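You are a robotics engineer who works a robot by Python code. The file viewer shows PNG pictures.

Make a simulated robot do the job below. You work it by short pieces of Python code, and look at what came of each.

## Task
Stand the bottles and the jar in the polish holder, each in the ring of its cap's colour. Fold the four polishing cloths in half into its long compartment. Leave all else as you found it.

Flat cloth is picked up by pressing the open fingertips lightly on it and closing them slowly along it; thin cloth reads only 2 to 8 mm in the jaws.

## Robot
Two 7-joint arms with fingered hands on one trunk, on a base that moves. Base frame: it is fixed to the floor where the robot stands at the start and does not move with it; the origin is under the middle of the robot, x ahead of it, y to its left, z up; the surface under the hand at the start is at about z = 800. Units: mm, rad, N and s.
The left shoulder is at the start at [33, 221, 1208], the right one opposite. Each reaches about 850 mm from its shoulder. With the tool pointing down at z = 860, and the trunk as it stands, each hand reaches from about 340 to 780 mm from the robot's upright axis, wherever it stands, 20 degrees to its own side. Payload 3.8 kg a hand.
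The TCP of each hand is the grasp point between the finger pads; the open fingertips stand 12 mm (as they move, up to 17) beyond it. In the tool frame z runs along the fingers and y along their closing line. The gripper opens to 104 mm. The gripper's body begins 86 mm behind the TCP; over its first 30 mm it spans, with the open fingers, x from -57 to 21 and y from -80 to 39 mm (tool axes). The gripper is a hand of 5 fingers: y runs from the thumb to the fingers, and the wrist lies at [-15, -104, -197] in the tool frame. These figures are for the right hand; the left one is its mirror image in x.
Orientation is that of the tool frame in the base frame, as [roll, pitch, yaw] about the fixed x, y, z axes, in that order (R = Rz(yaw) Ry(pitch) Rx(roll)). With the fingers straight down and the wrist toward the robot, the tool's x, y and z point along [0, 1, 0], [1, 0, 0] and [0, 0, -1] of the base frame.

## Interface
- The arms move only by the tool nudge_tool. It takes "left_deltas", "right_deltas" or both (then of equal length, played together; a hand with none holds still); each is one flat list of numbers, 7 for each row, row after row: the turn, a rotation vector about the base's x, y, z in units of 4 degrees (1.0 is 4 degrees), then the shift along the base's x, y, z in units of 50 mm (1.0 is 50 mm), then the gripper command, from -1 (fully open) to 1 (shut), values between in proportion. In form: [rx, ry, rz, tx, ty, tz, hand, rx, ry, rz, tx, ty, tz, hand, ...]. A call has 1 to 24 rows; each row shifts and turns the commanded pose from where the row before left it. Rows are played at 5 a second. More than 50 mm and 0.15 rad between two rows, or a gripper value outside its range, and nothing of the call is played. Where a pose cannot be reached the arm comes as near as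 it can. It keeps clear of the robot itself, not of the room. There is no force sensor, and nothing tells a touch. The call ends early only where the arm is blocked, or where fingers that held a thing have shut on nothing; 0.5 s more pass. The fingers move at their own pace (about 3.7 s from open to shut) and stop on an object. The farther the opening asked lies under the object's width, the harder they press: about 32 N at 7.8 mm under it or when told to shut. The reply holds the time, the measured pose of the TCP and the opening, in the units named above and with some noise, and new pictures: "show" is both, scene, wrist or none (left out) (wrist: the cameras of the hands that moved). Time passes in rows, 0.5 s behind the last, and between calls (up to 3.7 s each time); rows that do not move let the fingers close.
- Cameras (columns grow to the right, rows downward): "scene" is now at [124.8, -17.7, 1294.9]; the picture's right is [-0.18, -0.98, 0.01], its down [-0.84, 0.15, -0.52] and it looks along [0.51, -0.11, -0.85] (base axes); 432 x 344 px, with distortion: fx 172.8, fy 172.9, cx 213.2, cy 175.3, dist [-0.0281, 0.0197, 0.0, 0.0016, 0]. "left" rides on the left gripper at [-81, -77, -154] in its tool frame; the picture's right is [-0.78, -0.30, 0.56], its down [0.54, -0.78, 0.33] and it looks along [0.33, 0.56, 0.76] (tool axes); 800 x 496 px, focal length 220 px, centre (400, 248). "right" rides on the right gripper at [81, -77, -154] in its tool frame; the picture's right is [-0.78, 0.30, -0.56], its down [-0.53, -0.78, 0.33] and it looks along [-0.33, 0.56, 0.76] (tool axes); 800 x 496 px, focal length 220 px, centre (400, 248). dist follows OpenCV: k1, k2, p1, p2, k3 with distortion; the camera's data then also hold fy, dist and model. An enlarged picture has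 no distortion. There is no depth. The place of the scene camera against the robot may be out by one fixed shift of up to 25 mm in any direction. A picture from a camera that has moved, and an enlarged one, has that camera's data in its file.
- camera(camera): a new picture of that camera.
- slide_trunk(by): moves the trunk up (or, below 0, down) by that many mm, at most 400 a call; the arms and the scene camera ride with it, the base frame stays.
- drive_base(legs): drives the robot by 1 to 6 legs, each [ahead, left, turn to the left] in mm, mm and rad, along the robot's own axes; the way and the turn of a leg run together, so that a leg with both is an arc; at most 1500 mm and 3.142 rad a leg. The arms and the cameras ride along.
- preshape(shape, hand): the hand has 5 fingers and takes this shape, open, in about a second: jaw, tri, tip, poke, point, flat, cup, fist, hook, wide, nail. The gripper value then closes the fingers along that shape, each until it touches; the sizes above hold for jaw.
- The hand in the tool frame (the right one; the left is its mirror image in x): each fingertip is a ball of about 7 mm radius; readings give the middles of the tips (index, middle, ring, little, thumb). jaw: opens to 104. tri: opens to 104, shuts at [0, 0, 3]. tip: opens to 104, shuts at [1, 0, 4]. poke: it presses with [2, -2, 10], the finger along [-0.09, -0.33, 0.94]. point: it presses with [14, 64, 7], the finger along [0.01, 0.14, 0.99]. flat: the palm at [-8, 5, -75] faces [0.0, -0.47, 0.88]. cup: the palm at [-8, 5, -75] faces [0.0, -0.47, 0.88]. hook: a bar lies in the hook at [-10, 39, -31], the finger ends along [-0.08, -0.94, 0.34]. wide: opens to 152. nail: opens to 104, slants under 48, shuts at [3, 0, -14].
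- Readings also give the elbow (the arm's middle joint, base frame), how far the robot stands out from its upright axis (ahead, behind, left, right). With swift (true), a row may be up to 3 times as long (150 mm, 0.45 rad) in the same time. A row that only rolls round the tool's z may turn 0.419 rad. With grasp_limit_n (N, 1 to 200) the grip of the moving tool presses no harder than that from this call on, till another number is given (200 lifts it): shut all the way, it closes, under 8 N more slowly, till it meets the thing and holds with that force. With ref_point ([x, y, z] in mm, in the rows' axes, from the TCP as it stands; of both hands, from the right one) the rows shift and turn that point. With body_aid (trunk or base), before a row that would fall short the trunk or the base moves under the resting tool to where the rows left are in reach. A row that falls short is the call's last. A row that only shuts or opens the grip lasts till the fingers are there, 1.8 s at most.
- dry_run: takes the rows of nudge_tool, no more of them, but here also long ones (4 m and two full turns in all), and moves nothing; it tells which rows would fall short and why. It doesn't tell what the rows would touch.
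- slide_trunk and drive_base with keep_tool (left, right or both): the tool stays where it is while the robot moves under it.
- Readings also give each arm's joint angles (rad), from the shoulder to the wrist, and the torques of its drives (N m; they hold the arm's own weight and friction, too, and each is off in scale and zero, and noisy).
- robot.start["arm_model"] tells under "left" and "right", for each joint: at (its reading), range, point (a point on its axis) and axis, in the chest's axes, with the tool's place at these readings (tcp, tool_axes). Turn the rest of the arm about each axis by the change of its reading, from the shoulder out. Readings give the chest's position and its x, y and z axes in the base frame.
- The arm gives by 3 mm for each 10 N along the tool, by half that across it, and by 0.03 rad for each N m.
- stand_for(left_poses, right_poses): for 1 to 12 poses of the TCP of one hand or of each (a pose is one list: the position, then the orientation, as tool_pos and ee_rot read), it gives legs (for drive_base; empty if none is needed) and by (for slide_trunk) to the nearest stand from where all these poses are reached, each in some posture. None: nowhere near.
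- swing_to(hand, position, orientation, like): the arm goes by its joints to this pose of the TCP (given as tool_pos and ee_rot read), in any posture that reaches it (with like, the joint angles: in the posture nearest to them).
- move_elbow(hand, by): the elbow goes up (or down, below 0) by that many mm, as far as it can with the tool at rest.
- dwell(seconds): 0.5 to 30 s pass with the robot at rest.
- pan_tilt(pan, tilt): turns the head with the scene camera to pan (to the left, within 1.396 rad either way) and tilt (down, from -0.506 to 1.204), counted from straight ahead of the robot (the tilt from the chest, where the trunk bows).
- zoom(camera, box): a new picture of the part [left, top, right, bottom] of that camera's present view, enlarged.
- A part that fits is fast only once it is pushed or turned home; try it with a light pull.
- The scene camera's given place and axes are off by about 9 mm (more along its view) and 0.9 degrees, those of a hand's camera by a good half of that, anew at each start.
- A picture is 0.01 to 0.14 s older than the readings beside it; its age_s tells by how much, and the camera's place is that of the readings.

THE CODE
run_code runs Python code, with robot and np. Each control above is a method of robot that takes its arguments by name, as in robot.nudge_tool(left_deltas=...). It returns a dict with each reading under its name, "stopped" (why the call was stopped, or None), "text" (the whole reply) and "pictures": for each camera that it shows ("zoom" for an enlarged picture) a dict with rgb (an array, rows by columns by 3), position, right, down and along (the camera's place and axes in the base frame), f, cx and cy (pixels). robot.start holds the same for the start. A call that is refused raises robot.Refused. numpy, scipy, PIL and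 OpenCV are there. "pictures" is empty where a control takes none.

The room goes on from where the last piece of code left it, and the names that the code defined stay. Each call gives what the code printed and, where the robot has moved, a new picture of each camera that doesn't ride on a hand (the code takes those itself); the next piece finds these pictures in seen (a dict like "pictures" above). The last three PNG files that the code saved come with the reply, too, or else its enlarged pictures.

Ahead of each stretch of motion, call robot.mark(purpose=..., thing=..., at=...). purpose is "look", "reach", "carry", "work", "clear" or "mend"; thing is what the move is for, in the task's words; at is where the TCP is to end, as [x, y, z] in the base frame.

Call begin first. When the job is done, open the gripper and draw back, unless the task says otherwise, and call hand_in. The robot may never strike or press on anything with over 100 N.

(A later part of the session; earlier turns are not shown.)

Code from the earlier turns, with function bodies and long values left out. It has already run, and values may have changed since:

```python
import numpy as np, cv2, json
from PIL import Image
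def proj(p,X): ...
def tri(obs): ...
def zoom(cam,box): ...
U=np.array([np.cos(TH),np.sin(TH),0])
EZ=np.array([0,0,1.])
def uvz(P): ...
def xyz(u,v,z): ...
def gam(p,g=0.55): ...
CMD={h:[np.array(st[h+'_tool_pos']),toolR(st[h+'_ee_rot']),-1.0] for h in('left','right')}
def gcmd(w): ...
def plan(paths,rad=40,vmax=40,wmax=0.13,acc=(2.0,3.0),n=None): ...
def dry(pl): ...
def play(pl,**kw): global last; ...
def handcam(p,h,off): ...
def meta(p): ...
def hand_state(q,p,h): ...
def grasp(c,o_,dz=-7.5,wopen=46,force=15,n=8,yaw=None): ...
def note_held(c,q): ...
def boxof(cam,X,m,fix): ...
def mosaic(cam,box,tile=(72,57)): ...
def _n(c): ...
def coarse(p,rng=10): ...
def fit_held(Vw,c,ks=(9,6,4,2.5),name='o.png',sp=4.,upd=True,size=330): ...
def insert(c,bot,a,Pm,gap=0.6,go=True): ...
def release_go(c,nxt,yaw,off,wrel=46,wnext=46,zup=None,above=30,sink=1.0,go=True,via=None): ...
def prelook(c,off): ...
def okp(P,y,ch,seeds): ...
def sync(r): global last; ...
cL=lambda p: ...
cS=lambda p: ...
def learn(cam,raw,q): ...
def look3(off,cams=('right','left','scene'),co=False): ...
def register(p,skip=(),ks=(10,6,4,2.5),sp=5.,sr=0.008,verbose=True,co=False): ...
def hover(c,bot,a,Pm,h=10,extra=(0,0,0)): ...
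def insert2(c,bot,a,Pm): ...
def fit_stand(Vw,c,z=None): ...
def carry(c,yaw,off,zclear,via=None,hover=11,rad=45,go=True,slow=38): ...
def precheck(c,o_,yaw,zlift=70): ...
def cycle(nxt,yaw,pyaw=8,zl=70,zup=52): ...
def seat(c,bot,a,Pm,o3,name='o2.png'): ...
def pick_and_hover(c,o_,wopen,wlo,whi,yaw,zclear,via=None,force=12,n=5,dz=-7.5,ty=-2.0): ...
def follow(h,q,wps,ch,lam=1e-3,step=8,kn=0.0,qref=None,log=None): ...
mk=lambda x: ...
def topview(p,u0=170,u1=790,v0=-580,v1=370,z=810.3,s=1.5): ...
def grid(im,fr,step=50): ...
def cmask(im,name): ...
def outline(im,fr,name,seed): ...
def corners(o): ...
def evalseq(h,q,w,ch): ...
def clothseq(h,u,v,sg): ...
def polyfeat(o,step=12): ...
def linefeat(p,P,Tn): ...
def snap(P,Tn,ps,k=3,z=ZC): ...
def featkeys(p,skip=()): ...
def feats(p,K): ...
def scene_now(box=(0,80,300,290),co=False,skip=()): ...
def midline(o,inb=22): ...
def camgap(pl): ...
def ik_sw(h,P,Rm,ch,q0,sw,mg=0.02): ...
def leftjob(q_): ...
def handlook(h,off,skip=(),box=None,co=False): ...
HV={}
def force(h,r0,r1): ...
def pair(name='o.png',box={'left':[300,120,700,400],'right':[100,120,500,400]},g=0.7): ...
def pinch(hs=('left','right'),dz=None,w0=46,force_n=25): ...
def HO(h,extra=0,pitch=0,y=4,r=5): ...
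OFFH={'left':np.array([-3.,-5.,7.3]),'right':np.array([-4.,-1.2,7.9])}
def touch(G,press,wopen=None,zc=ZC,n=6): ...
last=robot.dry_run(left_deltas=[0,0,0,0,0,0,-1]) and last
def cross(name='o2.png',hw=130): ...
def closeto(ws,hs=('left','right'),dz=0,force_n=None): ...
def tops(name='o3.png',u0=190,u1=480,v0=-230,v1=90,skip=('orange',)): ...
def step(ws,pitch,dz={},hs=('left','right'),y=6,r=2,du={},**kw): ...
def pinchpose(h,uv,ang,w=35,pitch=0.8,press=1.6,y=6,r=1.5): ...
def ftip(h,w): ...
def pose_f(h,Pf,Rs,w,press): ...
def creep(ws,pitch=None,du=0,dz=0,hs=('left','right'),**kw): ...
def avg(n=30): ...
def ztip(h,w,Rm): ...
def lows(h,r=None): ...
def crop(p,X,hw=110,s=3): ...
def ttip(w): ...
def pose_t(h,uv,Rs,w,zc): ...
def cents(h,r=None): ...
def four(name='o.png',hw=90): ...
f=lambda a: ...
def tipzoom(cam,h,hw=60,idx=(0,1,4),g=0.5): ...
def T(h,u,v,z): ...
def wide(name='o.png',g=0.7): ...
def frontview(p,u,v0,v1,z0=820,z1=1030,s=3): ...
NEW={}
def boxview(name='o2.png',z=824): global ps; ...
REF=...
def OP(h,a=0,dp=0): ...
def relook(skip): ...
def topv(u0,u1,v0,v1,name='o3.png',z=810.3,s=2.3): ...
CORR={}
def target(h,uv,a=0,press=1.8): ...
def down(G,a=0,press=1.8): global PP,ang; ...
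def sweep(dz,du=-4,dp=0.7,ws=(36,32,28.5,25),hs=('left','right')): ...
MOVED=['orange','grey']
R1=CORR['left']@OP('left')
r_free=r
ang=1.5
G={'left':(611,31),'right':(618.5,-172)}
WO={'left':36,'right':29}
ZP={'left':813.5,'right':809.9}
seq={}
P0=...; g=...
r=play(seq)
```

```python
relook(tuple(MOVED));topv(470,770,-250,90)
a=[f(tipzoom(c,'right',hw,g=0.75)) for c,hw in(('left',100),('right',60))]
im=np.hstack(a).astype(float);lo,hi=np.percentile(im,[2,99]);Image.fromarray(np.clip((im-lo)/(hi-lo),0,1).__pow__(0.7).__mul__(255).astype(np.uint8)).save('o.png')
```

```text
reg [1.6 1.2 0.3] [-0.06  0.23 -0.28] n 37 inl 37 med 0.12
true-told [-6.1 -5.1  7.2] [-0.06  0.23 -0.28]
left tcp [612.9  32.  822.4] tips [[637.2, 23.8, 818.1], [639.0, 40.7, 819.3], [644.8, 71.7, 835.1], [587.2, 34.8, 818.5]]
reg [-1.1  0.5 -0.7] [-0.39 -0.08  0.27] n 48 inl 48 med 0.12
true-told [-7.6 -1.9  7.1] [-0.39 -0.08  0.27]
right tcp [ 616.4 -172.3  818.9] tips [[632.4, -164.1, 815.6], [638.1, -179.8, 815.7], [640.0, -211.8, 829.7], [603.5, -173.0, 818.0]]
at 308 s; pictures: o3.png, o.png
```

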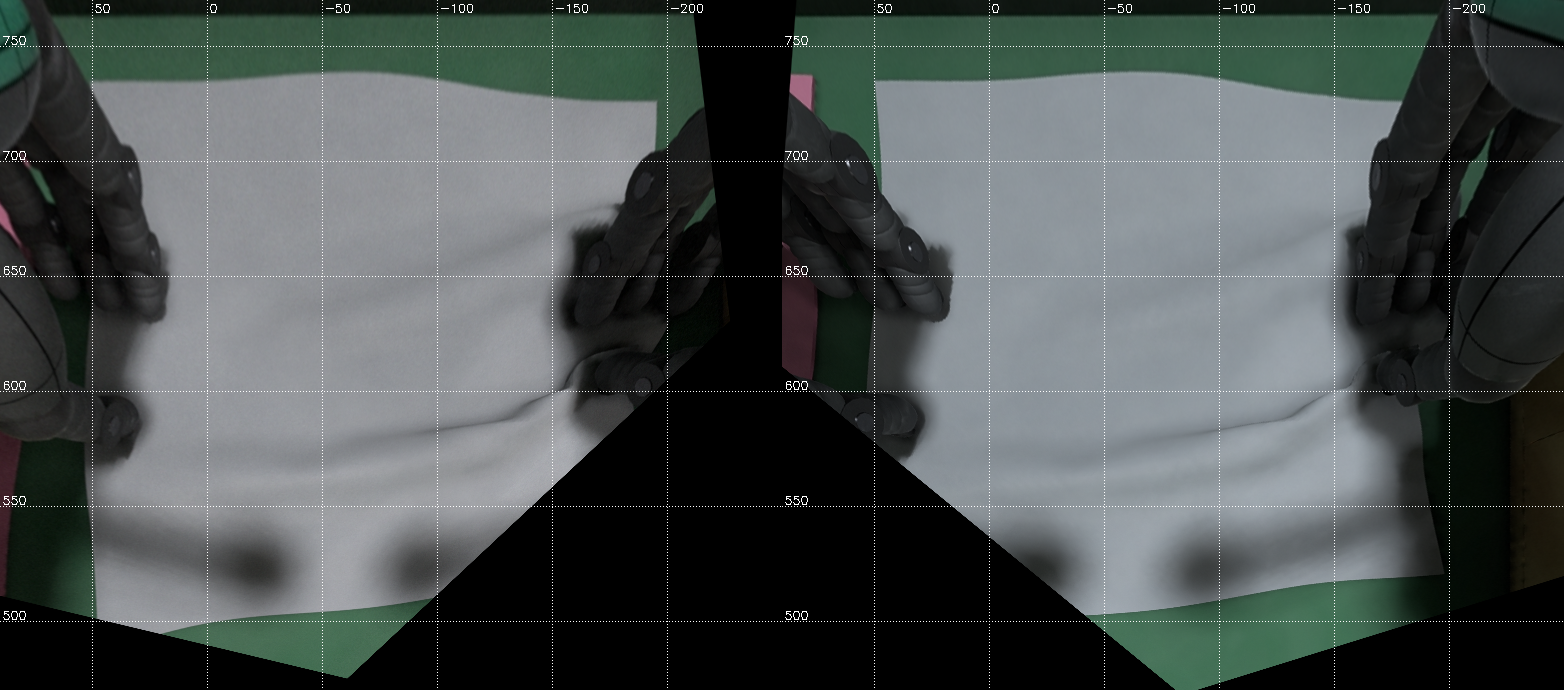

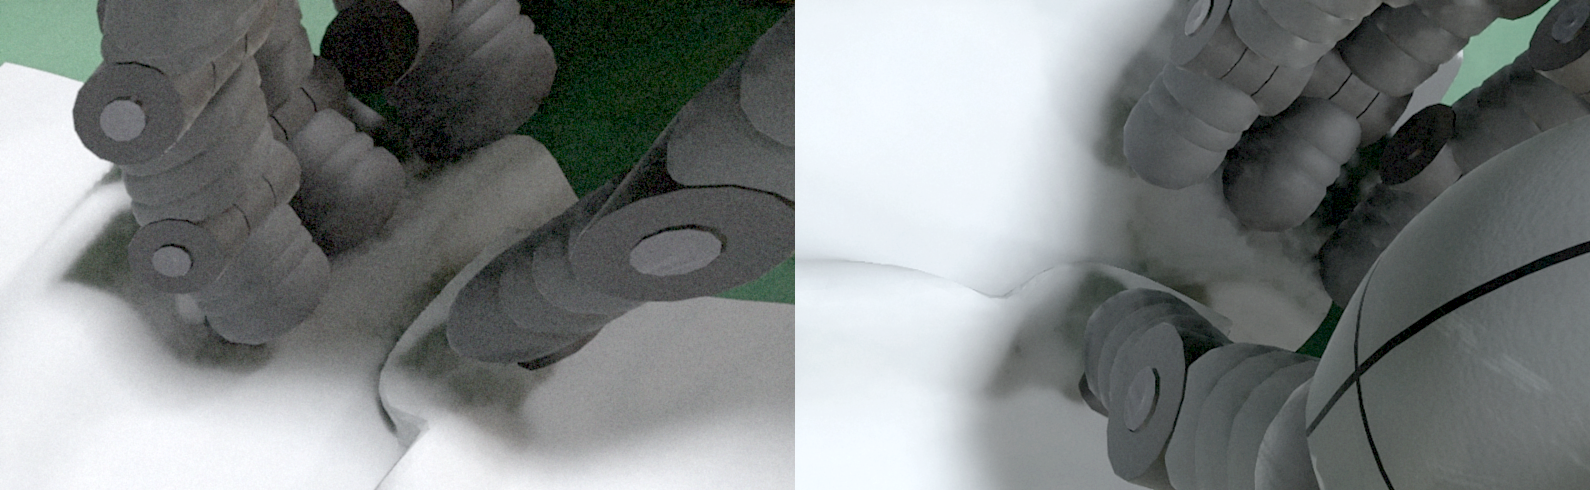

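```python
robot.mark(purpose='reach',thing='grey polishing cloth',at=[float(x) for x in CMD['left'][0]])
sweep({'left':-0.2},du=-2,hs=('left',))
relook(tuple(MOVED));topv(470,770,-250,90);four(hw=120)
```

```text
STOPPED time_s: 309.5
left_tool_pos: [611.7, 96.9, 815.5]
left_ee_rot: [3.107, -0.01, 1.574]
left_opening: 25.4
left_shape: jaw
left_fingertips: [[-6.1, 20.3, 4.5], [10.3, 20.6, 5.5], [28.8, 20.5, 0.4], [43.2, 22.2, -11.3], [-0.2, -21.1, 2.9]]
left_joint angles: [1.192, 0.731, -1.407, 1.105, 1.026, -0.653, 0.457]
left_joint torques: [12.52, 2.28, 4.58, -0.75, -0.23, 0.41, 0.06]
left_elbow: [191.1, 166.9, 1108.0]
right_tool_pos: [638.3, -108.0, 812.8]
right_ee_rot: [3.131, -0.017, 1.817]
right_opening: 22.6
right_shape: jaw
right_fingertips: [[5.8, 18.3, 4.0], [-11.2, 18.7, 2.8], [-28.1, 13.7, 0.3], [-42.1, 16.6, -12.1], [0.0, -15.1, 2.1]]
right_joint angles: [1.293, -0.367, -1.602, 0.131, 1.066, -0.66, 0.607]
right_joint torques: [12.89, -2.74, 1.12, 0.73, -0.33, 0.23, 0.06]
right_elbow: [270.9, -310.9, 1115.0]
left joints allow a turn about the tool's z of: [0.175, -1.396]
trunk travel left (down, up): [-283.0, 174.0]
robot x, y, heading: [-11.7, -250.6, 0.103]
stands out: [720.0, 350.0, 460.0, 330.0]
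chest position: [-20.6, -251.8, 1211.3]
chest axes: [[0.9915, 0.1023, -0.0809], [-0.1027, 0.9947, -0.0001], [0.0805, 0.0084, 0.9967]]
head pan, tilt: [-0.185, 0.941]
stopped in row 4 (left hand): the held thing left the tool; the commanded pose is now the measured one
left [611.7, 96.9, 815.5] err [ 1.3 -0.5  2.2] [-0.1 -0.1 -0.1] open 25.4 elbow [191.1, 166.9, 1108.0] q [1.192, 0.731, -1.407, 1.105, 1.026, -0.653, 0.457] tq [12.52, 2.28, 4.58, -0.75, -0.23, 0.41, 0.06]
t 309.5 stopped stopped in row 4 (left hand): the held thing left the tool; the commanded pose is now the measured one chest [-20.6, -251.8, 1211.3] base [-11.7, -250.6, 0.103]
left [611.7, 96.9, 815.5] err [0. 0. 0.] [0. 0. 0.] open 25.4 elbow [191.1, 166.9, 1108.0] q [1.192, 0.731, -1.407, 1.105, 1.026, -0.653, 0.457] tq [12.52, 2.28, 4.58, -0.75, -0.23, 0.41, 0.06]
right [638.3, -108.0, 812.8] err [0. 0. 0.] [0. 0. 0.] open 22.6 elbow [270.9, -310.9, 1115.0] q [1.293, -0.367, -1.602, 0.131, 1.066, -0.66, 0.607] tq [12.89, -2.74, 1.12, 0.73, -0.33, 0.23, 0.06]
t 309.5 stopped stopped in row 4 (left hand): the held thing left the tool; the commanded pose is now the measured one chest [-20.6, -251.8, 1211.3] base [-11.7, -250.6, 0.103]
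left [811.6 810.8 816.1 828.  812. ] [ 1.7 -0.1  1.2] [[-6.1, 20.3, 4.5], [10.3, 20.6, 5.5], [28.8, 20.5, 0.4], [43.2, 22.2, -11.3], [-0.2, -21.1, 2.9]]
reg [-2.5 -0.4  1.6] [ 0.08 -0.01 -0.04] n 39 inl 39 med 0.12
true-told [-9.9 -6.1  9. ] [ 0.08 -0.01 -0.04]
left tcp [607.8  30.3 824.5] tips [[627.6, 22.3, 820.7], [629.5, 38.6, 819.9], [633.7, 71.1, 837.0], [586.9, 32.2, 820.9]]
reg [-1.1  0.5 -0.4] [-0.38 -0.08  0.3 ] n 46 inl 46 med 0.14
true-told [-7.6 -1.8  7.4] [-0.38 -0.08  0.3 ]
right tcp [ 616.6 -172.2  820.2] tips [[633.9, -163.8, 816.5], [636.7, -180.5, 817.4], [639.0, -211.7, 831.8], [601.6, -174.4, 818.0]]
at 310 s; pictures: scene, o3.png, o.png
```

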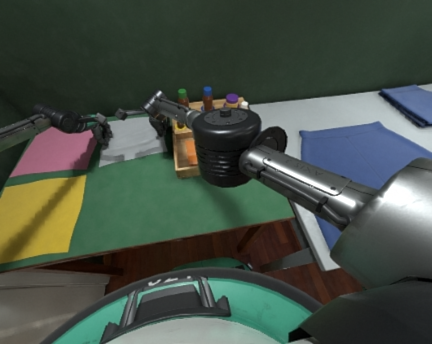

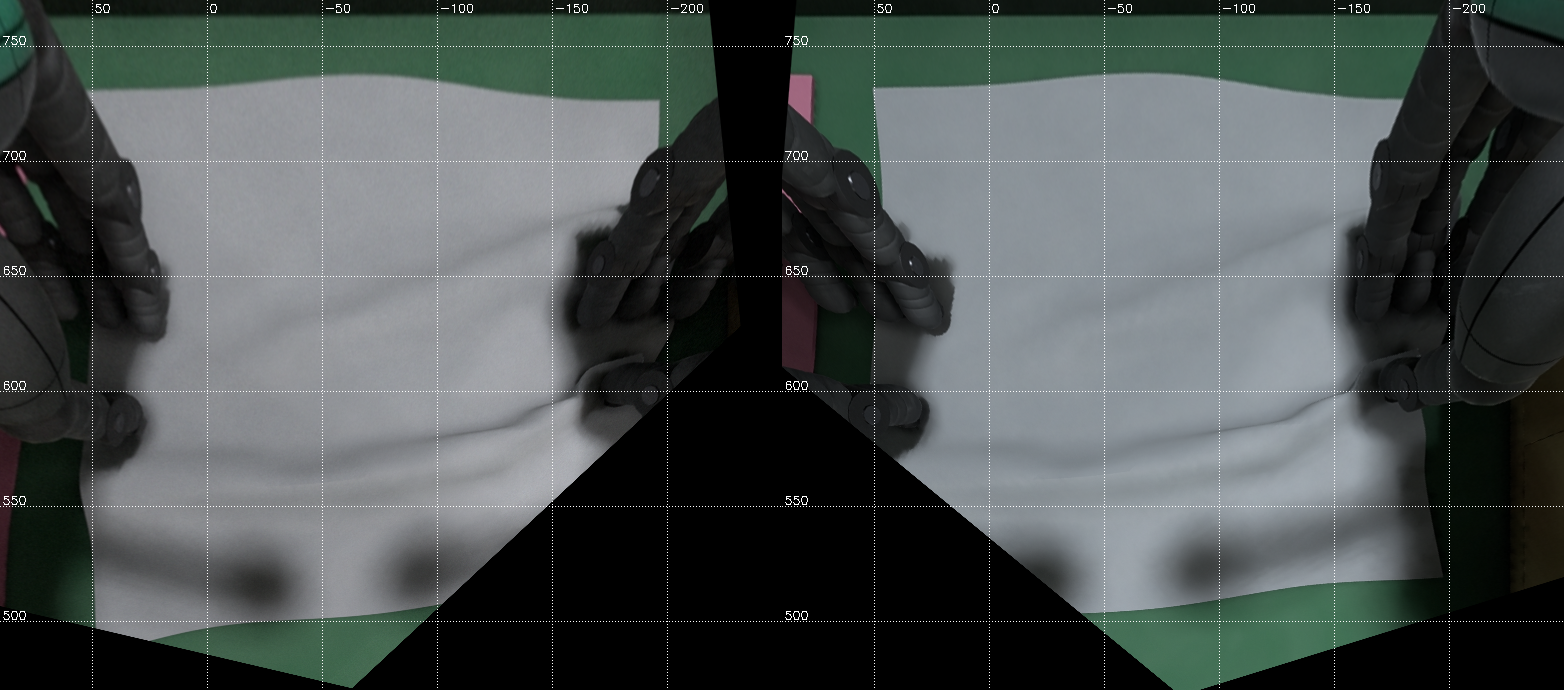

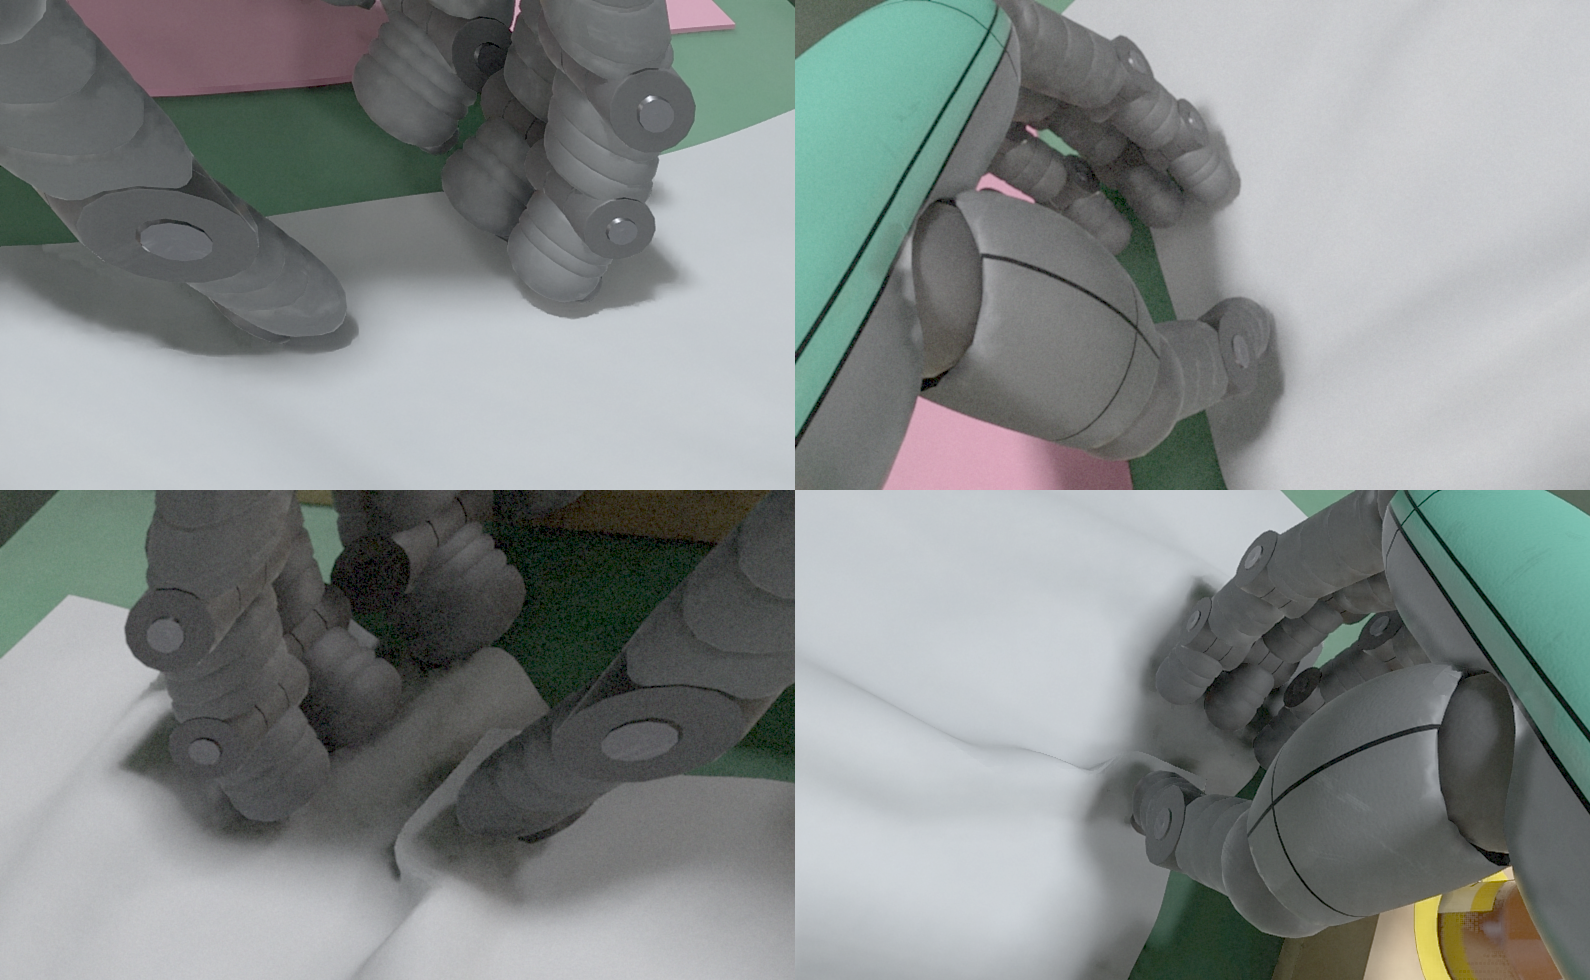

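```python
OFFH['left']=np.array([-6.5,-5.5,7.3]);OFFH['right']=np.array([-6.5,-1.8,7.3])
ZT={'left':803.9,'right':801.0};g=gcmd(36)
OD={'left':HO('left',0,-10,y=8,r=0.3),'right':HO('right',0,-10,y=8,r=1.0)}
F0={'left':(524,29),'right':(549,-170)};w={}
for h in G:
    P0,R0,_=CMD[h];P=pose_f(h,xyz(*F0[h],0)-OFFH[h],OD[h],35,1.6)
    w[h]=[(P0+[0,0,18]-U*3,R0,gcmd({'left':25,'right':29}[h])),(P+[0,0,20]+U*10,OD[h],g),(P,OD[h],g)]
pl=plan(w,rad=10,vmax=18);print(len(pl['left']),camgap(pl),dry(pl))
w2={h:w[h]+[(w[h][-1][0]-U*{'left':190,'right':219}[h],OD[h],g)] for h in G}
pl2=plan(w2,rad=3,vmax=40);print(camgap(pl2),dry(pl2))
```

```text
10 [60, 60, 59, 59, 59, 59, 60, 60, 60, 60] every row is in reach
left fingertips at the last pose, as now bent (base frame): [[520.0, 79.0, 809.0], [522.0, 96.0, 807.0], [522.0, 113.0, 812.0], [527.0, 127.0, 824.0], [480.0, 86.0, 817.0]]
right fingertips at the last pose, as now bent (base frame): [[563.0, -106.0, 807.0], [568.0, -122.0, 808.0], [566.0, -140.0, 810.0], [574.0, -153.0, 822.0], [532.0, -119.0, 815.0]]
[60, 59, 59, 60, 59, 57, 56, 55, 54, 54, 54, 54] every row is in reach
left fingertips at the last pose, as now bent (base frame): [[331.0, 60.0, 809.0], [333.0, 77.0, 808.0], [333.0, 94.0, 813.0], [338.0, 109.0, 824.0], [291.0, 67.0, 817.0]]
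right fingertips at the last pose, as now bent (base frame): [[345.0, -128.0, 807.0], [350.0, -144.0, 808.0], [348.0, -162.0, 810.0], [356.0, -175.0, 822.0], [314.0, -141.0, 815.0]]
at 310 s; pictures: scene
```

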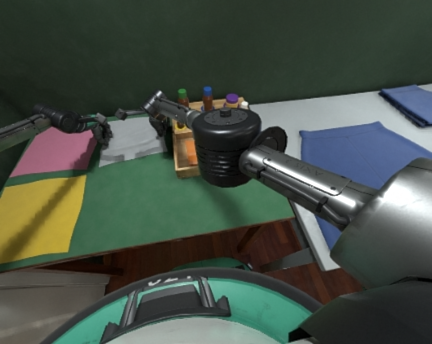

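```python
w['right'][0]=(w['right'][0][0],w['right'][0][1],g)
pl=plan(w,rad=10,vmax=18)
robot.mark(purpose='mend',thing='grey polishing cloth',at=[float(x) for x in w2['right'][-1][0]])
r=play(pl)
if r['stopped']: sync(r)
for h in G: print(h,cents(h),force(h,r_free,r).round(1),r[h+'_fingertips'])
relook(tuple(MOVED));topv(440,770,-250,90)
```

```text
left [502.1, 85.3, 819.3] err [0.6 0.2 1.6] [ 0.1 -0.3  0.2] open 36.8 elbow [136.9, 214.9, 1123.1] q [1.152, 0.984, -1.403, 1.525, 1.066, -0.881, 0.527] tq [9.27, 3.69, 4.53, 0.32, 0.08, 0.32, 0.12]
right [548.6, -115.8, 817.3] err [ 2.2 -0.1  2.7] [ 0.4 -0.4  0. ] open 35.8 elbow [313.9, -421.1, 1109.0] q [1.312, 0.038, -1.609, 0.995, 0.909, -1.04, 1.014] tq [9.94, -1.48, 3.99, 3.02, 0.35, -0.19, 0.06]
t 312.1 stopped None chest [-21.1, -251.9, 1211.3] base [-11.6, -250.6, 0.103]
left [811.2 811.3 815.5 826.4 820.4] [3.2 0.5 2.6] [[-6.1, 24.4, 4.0], [11.6, 24.3, 3.8], [27.6, 25.8, -0.7], [43.0, 27.1, -12.0], [-0.3, -25.9, 3.4]]
right [809.7 808.8 812.  824.1 818.5] [3.1 1.6 2.2] [[5.6, 25.0, 3.8], [-11.1, 25.1, 4.4], [-27.8, 25.9, 0.6], [-41.3, 27.9, -12.2], [0.1, -26.5, 3.0]]
reg [1.1 0.7 1.2] [-0.14  0.27 -0.34] n 48 inl 48 med 0.13
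true-told [-5.7 -5.4  8.1] [-0.14  0.27 -0.34]
left tcp [501.9  29.9 827.4] tips [[524.3, 20.7, 819.3], [526.6, 38.2, 819.5], [536.2, 68.7, 834.5], [476.0, 33.2, 828.4]]
reg [-0.4  0.2 -1. ] [-0.38  0.    0.25] n 24 inl 24 med 0.08
true-told [-6.6 -2.3  6.7] [-0.38  0.    0.25]
right tcp [ 527.4 -171.7  824. ] tips [[550.5, -162.7, 816.3], [552.7, -179.2, 815.3], [562.4, -208.7, 830.6], [501.1, -175.2, 825.5]]
at 312 s; pictures: scene, o3.png
```

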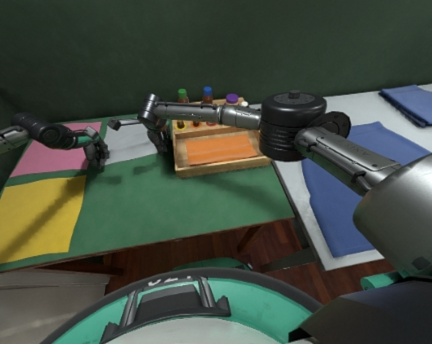

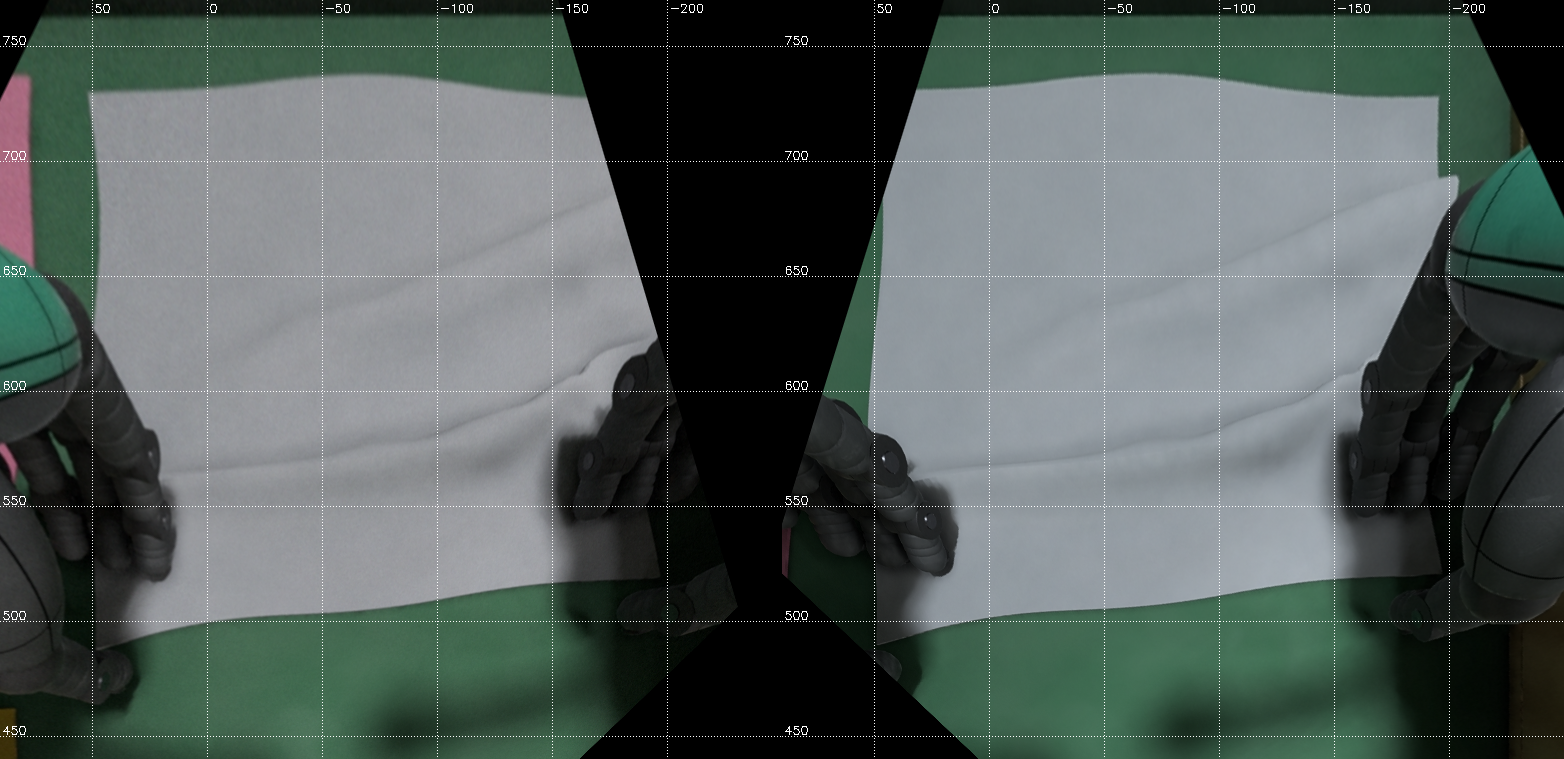

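```python
D={'left':(190,0,-0.4),'right':(216,0.7,-0.5)}
pl=plan({h:[(CMD[h][0]-U*3+[0,0,D[h][1]],OD[h],g),(CMD[h][0]-U*D[h][0]+[0,0,D[h][2]],OD[h],g)] for h in G},rad=1,vmax=22,acc=(3,3))
print(len(pl['left']),camgap(pl))
r=play(pl)
if r['stopped']: sync(r)
for h in G: print(h,cents(h),r[h+'_fingertips'])
OFFH['left']=REF['left']['off'].copy();OFFH['right']=REF['right']['off'].copy()
relook(tuple(MOVED));topv(260,580,-250,90)
```

```text
13 [59, 59, 58, 57, 56, 56, 55, 55, 54, 54, 54, 54, 54]
left [314.4, 66.8, 818.2] err [2.  0.6 0.9] [ 0.1 -0.3  0.1] open 37.2 elbow [8.9, 263.8, 1176.1] q [0.955, 1.489, -1.471, 2.236, 0.717, -0.815, 0.935] tq [5.17, 5.63, 3.85, 0.53, -0.01, -0.06, 0.02]
right [335.0, -136.4, 816.7] err [3.5 0.9 2.6] [ 0.6 -0.7 -0.1] open 37.6 elbow [309.0, -494.1, 1089.9] q [1.251, 0.281, -1.758, 1.881, 0.616, -1.401, 1.625] tq [6.36, -1.84, 3.55, 5.05, 0.97, -0.16, -0.04]
t 315.2 stopped None chest [-20.6, -251.9, 1210.7] base [-11.7, -250.6, 0.103]
left [809.9 810.2 814.4 825.3 819.3] [[-7.4, 22.5, 4.5], [11.6, 24.3, 3.8], [27.6, 25.8, -0.7], [43.0, 27.1, -12.0], [-0.3, -25.9, 3.4]]
right [808.3 808.3 811.5 823.5 817.8] [[5.5, 27.7, 4.3], [-11.1, 25.1, 4.4], [-27.8, 25.9, 0.6], [-41.3, 27.9, -12.2], [0.1, -26.5, 3.0]]
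reg [-0.1 -1.2  2.2] [ 0.03  0.33 -0.12] n 36 inl 35 med 0.23
true-told [-3.7 -6.2  9.5] [ 0.03  0.33 -0.12]
left tcp [315.2  29.3 827.7] tips [[335.4, 19.0, 819.5], [339.9, 37.6, 819.8], [349.6, 68.0, 834.8], [289.3, 32.6, 828.7]]
reg [-0.3 -2.8 -0.6] [-0.02 -0.09  0.37] n 18 inl 18 med 0.19
true-told [-2.9 -4.3  6.7] [-0.02 -0.09  0.37]
right tcp [ 316.3 -173.2  823.4] tips [[342.0, -163.9, 814.8], [341.7, -180.7, 814.7], [351.2, -210.3, 829.9], [289.9, -176.7, 824.6]]
at 316 s; pictures: scene, o3.png
```

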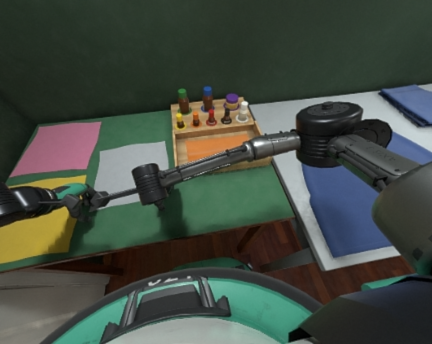

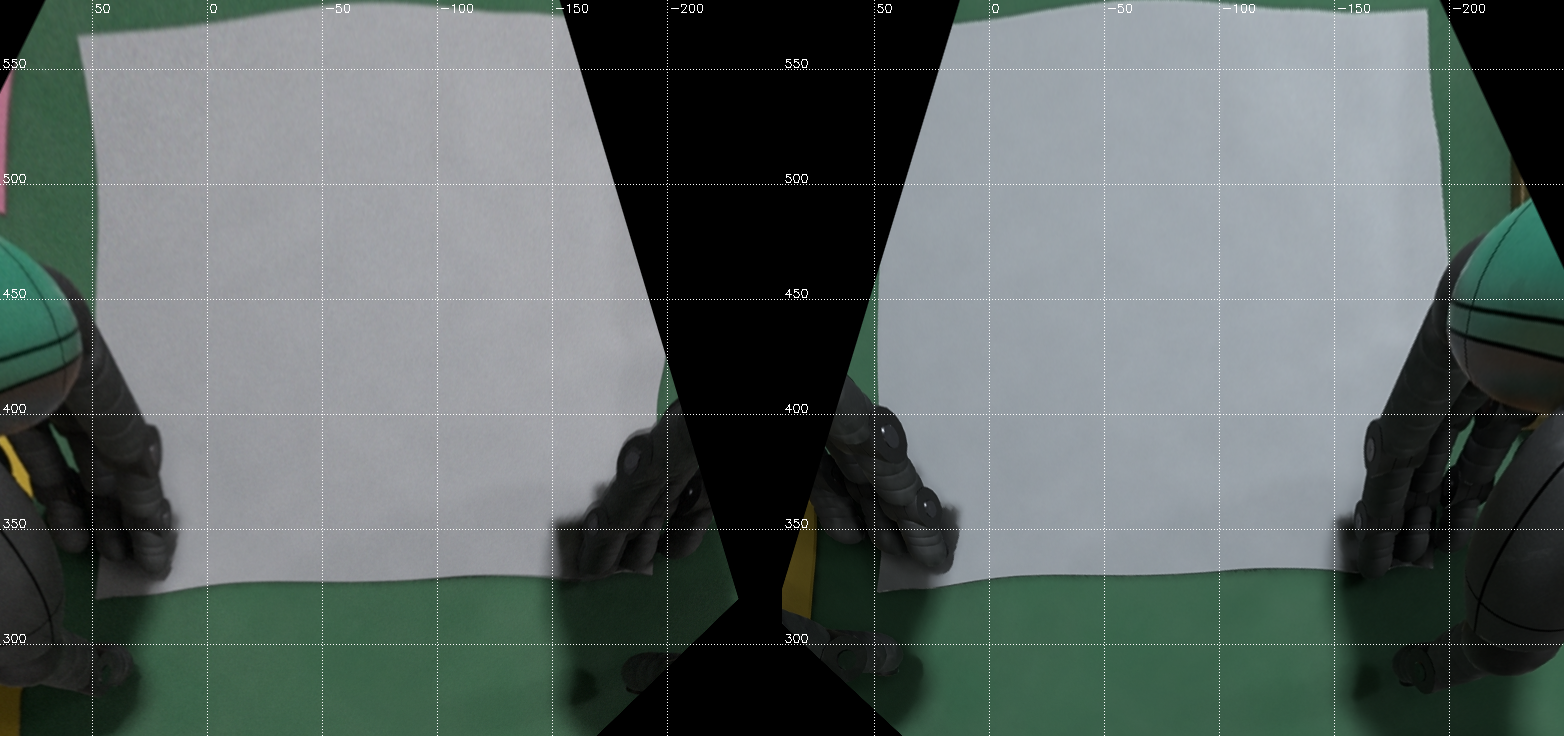

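```python
ps=scene_now(skip=tuple(MOVED));im,fr=topview(ps,260,620,-250,110,s=2.3);Image.fromarray(grid(im,fr)).save('o2.png')
ang=2.3;G={'left':(445,28.5),'right':(453,-173)}
OFFH['left']=np.array([-3.8,-5.2,7.5]);OFFH['right']=np.array([-4.2,-2.8,7.0])
REF['left'].update(p=0.7,r=-0.8);w={}
for h in G:
    P0,R0,_=CMD[h];P=xyz(*G[h],0)-OFFH[h];P[2]=REF[h]['z']+8
    w[h]=[(P0+[0,0,16]+U*4,R0,g),(P+[0,0,8]-U*8,OP(h,ang),g),(P,OP(h,ang),g)]
pl=plan(w,rad=9,vmax=24);print(len(pl['left']),camgap(pl))
robot.mark(purpose='reach',thing='grey polishing cloth',at=[float(x) for x in w['right'][-1][0]])
r=play(pl)
if r['stopped']: sync(r)
r_free=r
relook(tuple(MOVED));topv(300,600,-250,90)
ZM={}
def tipzoomp(cam,h,hw,dz=10):
    X=np.array(last[h+'_tool_pos'])+NEW[h]+[0,0,dz];raw=robot.camera(camera=cam)['pictures'][cam];p0=handcam(raw,cam,NEW[cam])
    c_=proj(p0,X)[0];hh=int(hw*0.62);c_=np.clip(c_,[hw,hh],[800-hw,496-hh]);z=zoom(cam,[int(c_[0]-hw),int(c_[1]-hh),int(c_[0]+hw),int(c_[1]+hh)])
    for k in('position','right','down','along'): z[k]=HV[cam][k]
    return z
rowsI=[]
for h in('left','right'):
    for cam in('left','right'): ZM[h,cam]=tipzoomp(cam,h,80 if cam==h else 125,14)
    rowsI.append(np.hstack([f(gam(ZM[h,c],0.5)['rgb'][:490,:795]) for c in('left','right')]))
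Image.fromarray(np.vstack(rowsI)).save('o.png')
```

```text
reg [ 0.1 -1.5  0.7] [0.06 0.04 0.09] n 545 inl 541 med 0.32
9 [54, 54, 54, 54, 55, 55, 55, 55, 55]
left [444.4, 78.8, 821.7] err [ 0.7  0.8 -0.9] [-0.2  0.1  0.1] open 37.2 elbow [75.1, 246.9, 1140.0] q [1.054, 1.225, -1.45, 1.908, 0.649, -0.763, 0.972] tq [8.29, 5.46, 6.19, 1.02, -0.89, 0.58, 0.18]
right [471.9, -124.2, 818.4] err [-0.3 -0.1 -0.6] [ 0.1 -0.1  0. ] open 36.0 elbow [317.0, -478.8, 1107.0] q [1.316, 0.236, -1.749, 1.539, 0.569, -1.145, 1.452] tq [11.48, -1.03, 7.18, 2.64, -0.86, -0.04, 0.12]
t 317.9 stopped None chest [-20.8, -251.7, 1210.7] base [-11.7, -250.6, 0.103]
reg [-0.1  0.9  0.4] [-0.06  0.27 -0.27] n 63 inl 63 med 0.21
true-told [-4.2 -4.8  7.5] [-0.06  0.27 -0.27]
left tcp [445.4  29.7 829.2] tips [[470.1, 21.7, 825.3], [470.6, 39.3, 825.8], [475.7, 70.2, 841.9], [419.6, 31.5, 825.6]]
reg [-1.8 -0.9 -3.5] [-0.14 -0.33  0.49] n 47 inl 47 med 0.09
true-told [-4.7 -3.2  4.2] [-0.14 -0.33  0.49]
right tcp [ 452.2 -173.4  822.6] tips [[475.8, -163.3, 819.0], [478.8, -180.3, 818.3], [486.3, -209.8, 834.6], [426.0, -177.6, 819.4]]
at 318 s; pictures: scene, o2.png, o3.png, o.png
```

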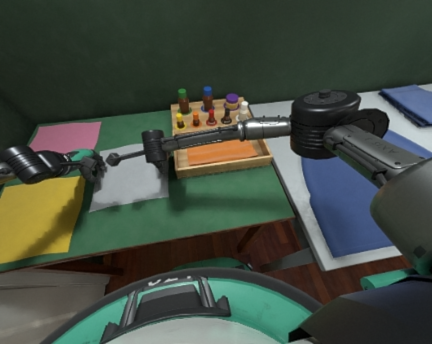

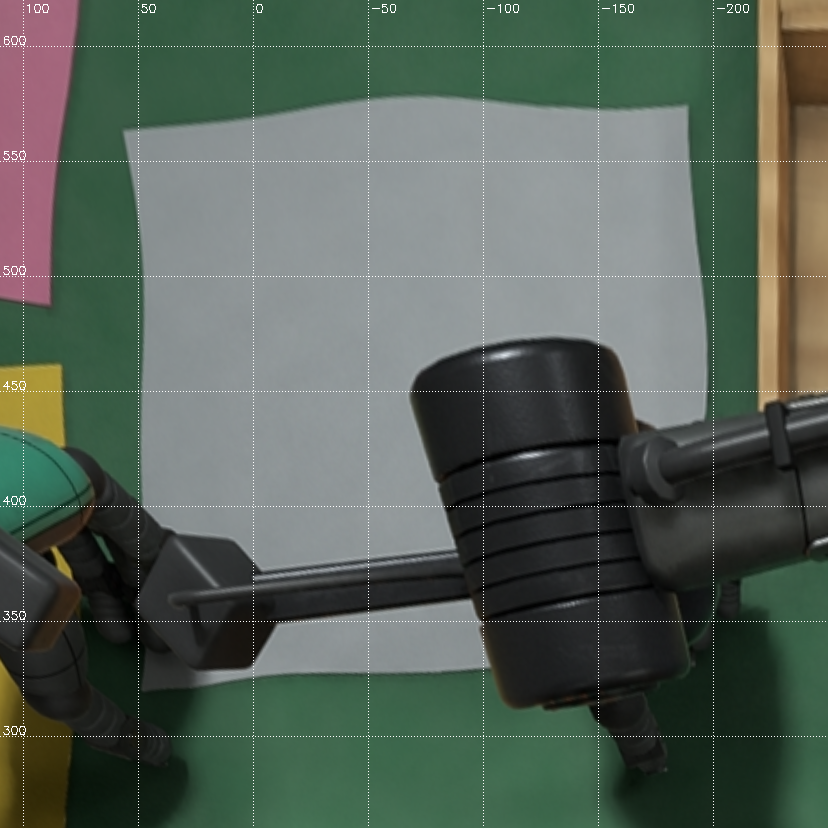

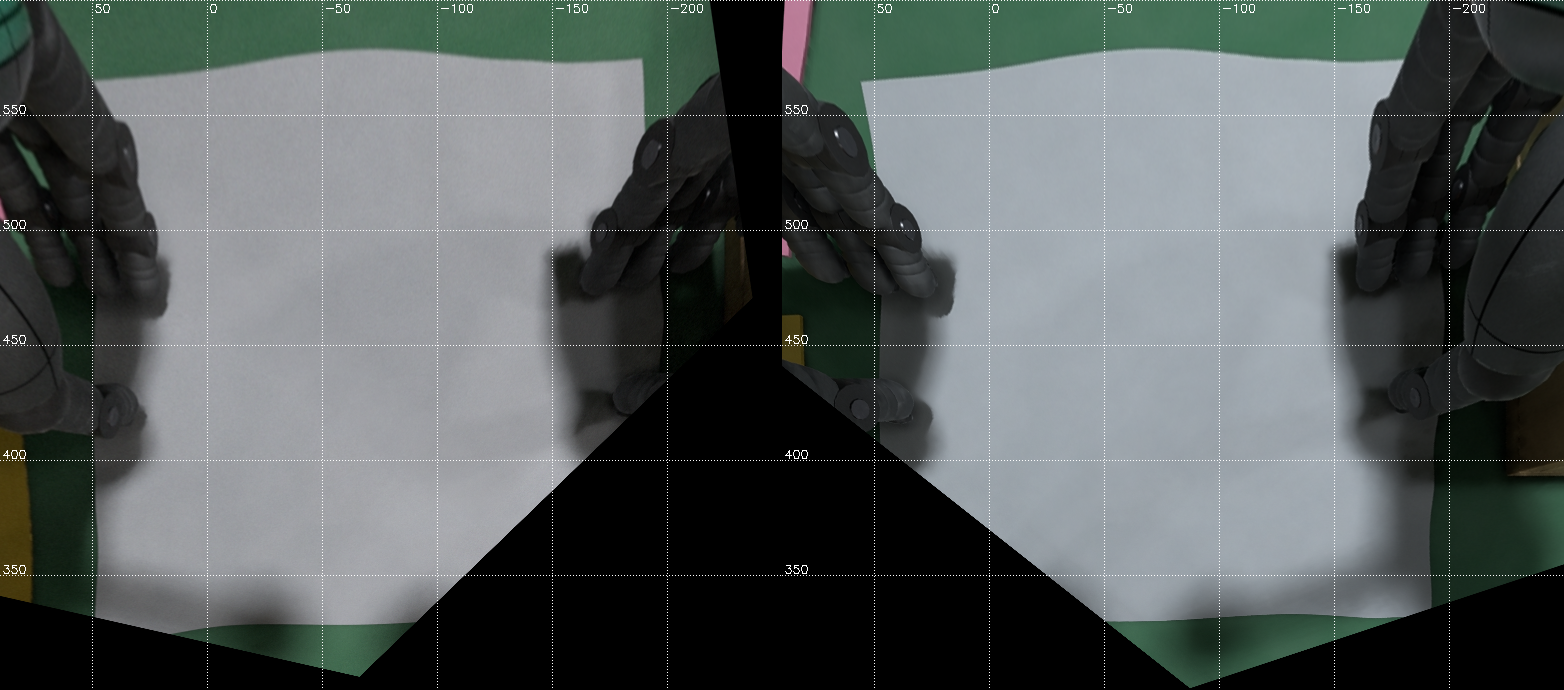

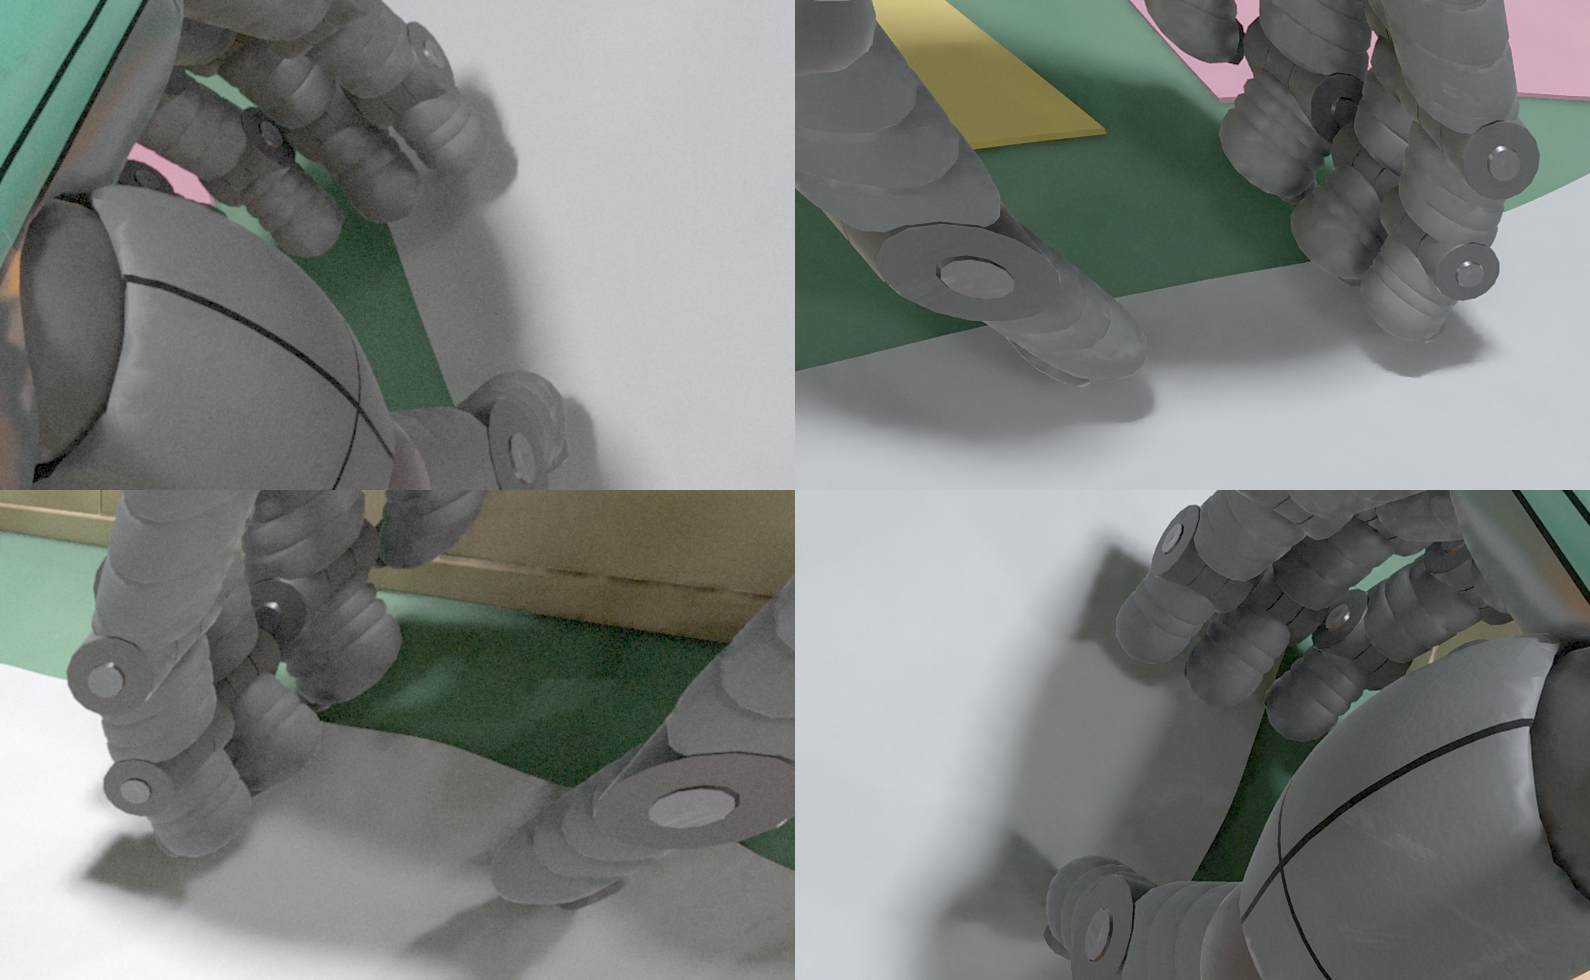

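```python
pts={('left','idx'):((432,60),(674,273)),('left','ring'):((271,134),(548,112)),('left','th'):((522,456),(182,279)),
     ('right','idx'):((134,302),(378,50)),('right','ring'):((274,128),(544,128)),('right','th'):((693,317),(304,443))}
XX={}
for (h,k),pp in pts.items():
    X,res=tri([(ZM[h,c],*p) for c,p in zip(('left','right'),pp)]);XX[h,k]=uvz(X);print(h,k,XX[h,k].round(2),np.round(res,2))
for h in G: print(h,'th-idx',(XX[h,'th']-XX[h,'idx']).round(2),'ring-idx',(XX[h,'ring']-XX[h,'idx']).round(2),'told',np.degrees(last[h+'_ee_rot']).round(2),last[h+'_tool_pos'])
```

```text
left idx [479.93  15.18 833.18] [0.84 0.84]
left ring [485.79  49.   837.92] [0.26 0.26]
left th [410.35  25.61 840.56] [0.42 0.42]
right idx [ 481.1  -153.7   833.94] [0.31 0.31]
right ring [ 488.   -185.73  840.24] [0.67 0.67]
right th [ 413.56 -169.66  842.68] [0.68 0.68]
left th-idx [-69.58  10.43   7.39] ring-idx [ 5.86 33.82  4.75] told [179.39  -0.57  91.1 ] [444.4, 78.8, 821.7]
right th-idx [-67.54 -15.96   8.75] ring-idx [  6.9  -32.03   6.3 ] told [179.51  -0.57 105.08] [471.9, -124.2, 818.4]
at 318 s; pictures: none, as the robot has not moved
```

```python
REF['left'].update(p=-0.2,r=-1.8,z=814.2);CORR={h:np.eye(3) for h in G}
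def touchdown(G,ZP,a):
    global ang
    ang=a;seq={}
    for h in G:
        P=xyz(*G[h],0)-OFFH[h];P[2]=ZP[h];Rs=OP(h,ang);P0,R0,g=CMD[h];d=P0[2]-P[2]
        seq[h]=[(np.r_[(P0+(P-P0)*t)[:2],P[2]+d*k],Rs,g) for t,k in((0.7,0.8),(1,0.45),(1,0.12),(1,0))]
    print(camgap(seq));r=play(seq,grasp_limit_n=20)
    if r['stopped']: sync(r)
    for h in G: print(h,cents(h),force(h,r_free,r).round(1),r[h+'_fingertips'])
G={'left':(444.5,28.5),'right':(452.5,-173.5)}
OFFH['left']=np.array([-4.2,-4.8,7.5]);OFFH['right']=np.array([-4.5,-3.0,6.0])
robot.mark(purpose='reach',thing='grey polishing cloth',at=[float(x) for x in CMD['right'][0]-[0,0,9]])
touchdown(G,{'left':811.9,'right':809.6},2.3)
```

```text
[51, 51, 51, 51]
left [444.5, 79.0, 814.6] err [0.9 1.5 2.7] [-0.1 -0.4  0.1] open 37.2 elbow [79.2, 244.0, 1134.9] q [1.045, 1.204, -1.454, 1.89, 0.628, -0.778, 0.976] tq [7.38, 3.84, 3.92, 0.81, -0.23, 0.25, 0.12]
right [472.1, -124.1, 813.4] err [0.  0.4 3.8] [ 0.1 -0.1  0. ] open 36.6 elbow [316.1, -478.1, 1104.0] q [1.304, 0.229, -1.749, 1.52, 0.56, -1.134, 1.45] tq [9.13, -0.88, 4.76, 1.72, -0.02, 0.04, 0.04]
t 319.2 stopped None chest [-21.9, -252.4, 1211.0] base [-11.7, -250.6, 0.103]
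left [810.3 811.2 816.2 828.  811.2] [1.7 1.1 3.4] [[-6.0, 25.2, 4.1], [11.6, 24.3, 3.8], [27.6, 25.8, -0.7], [43.0, 27.1, -12.0], [-0.3, -25.9, 3.4]]
right [809.9 809.3 812.9 825.7 810. ] [ 0.3 -0.8  6.7] [[6.1, 24.9, 3.9], [-11.1, 25.1, 4.4], [-27.8, 25.9, 0.6], [-41.3, 27.9, -12.2], [0.1, -26.5, 3.0]]
at 319 s; pictures: scene
```

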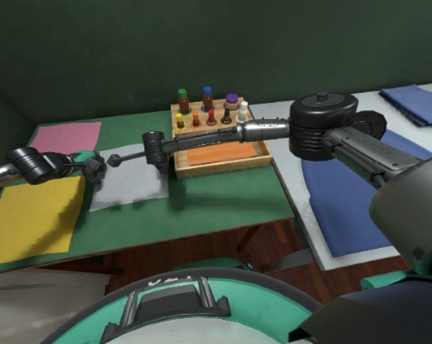

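```python
sweep({'left':0.3,'right':1.3},du=-3)
relook(tuple(MOVED));topv(300,600,-250,90);four(hw=120)
```

```text
left [440.8, 78.0, 812.7] err [0.2 0.8 0.5] [-0.1 -0.2  0.2] open 21.2 elbow [75.2, 245.1, 1135.1] q [1.031, 1.215, -1.454, 1.909, 0.597, -0.773, 1.002] tq [8.02, 4.96, 4.82, 0.0, -0.88, 0.64, 0.2]
right [469.9, -124.6, 811.2] err [0.8 0.2 0.3] [-0.1 -0.3  0. ] open 18.0 elbow [315.0, -478.9, 1102.1] q [1.299, 0.234, -1.756, 1.538, 0.532, -1.143, 1.47] tq [10.49, -1.0, 5.66, 3.38, 0.0, -0.07, 0.02]
t 320.5 stopped None chest [-20.8, -251.7, 1210.8] base [-11.7, -250.6, 0.103]
left [809.7 811.2 813.7 826.8 813. ] [-3.1  0.2  5. ] [[-5.5, 12.1, 2.9], [10.9, 16.3, 2.0], [28.6, 17.4, 0.1], [41.7, 20.2, -12.6], [-1.8, -9.2, -0.4]]
right [808.4 809.8 810.9 823.5 812.3] [3.5 1.3 1. ] [[6.0, 10.7, 3.2], [-11.3, 14.4, 1.8], [-28.3, 14.3, 0.6], [-43.2, 16.0, -12.0], [1.5, -3.2, -1.2]]
reg [-2.8  0.6  2.3] [-0.24  0.29 -0.44] n 66 inl 66 med 0.3
true-told [-7.2 -5.3  9.1] [-0.24  0.29 -0.44]
left tcp [438.7  29.  821.8] tips [[450.4, 22.6, 818.9], [455.9, 38.6, 820.3], [462.0, 68.6, 835.9], [429.4, 27.9, 822.0]]
reg [-1.9 -0.2 -1.7] [-0.19 -0.31  0.36] n 43 inl 43 med 0.06
true-told [-5.2 -3.1  5. ] [-0.19 -0.31  0.36]
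right tcp [ 449.6 -173.4  816.2] tips [[459.3, -165.8, 813.3], [465.7, -182.2, 814.7], [472.2, -213.6, 828.4], [446.2, -172.5, 817.3]]
at 321 s; pictures: scene, o3.png, o.png
```

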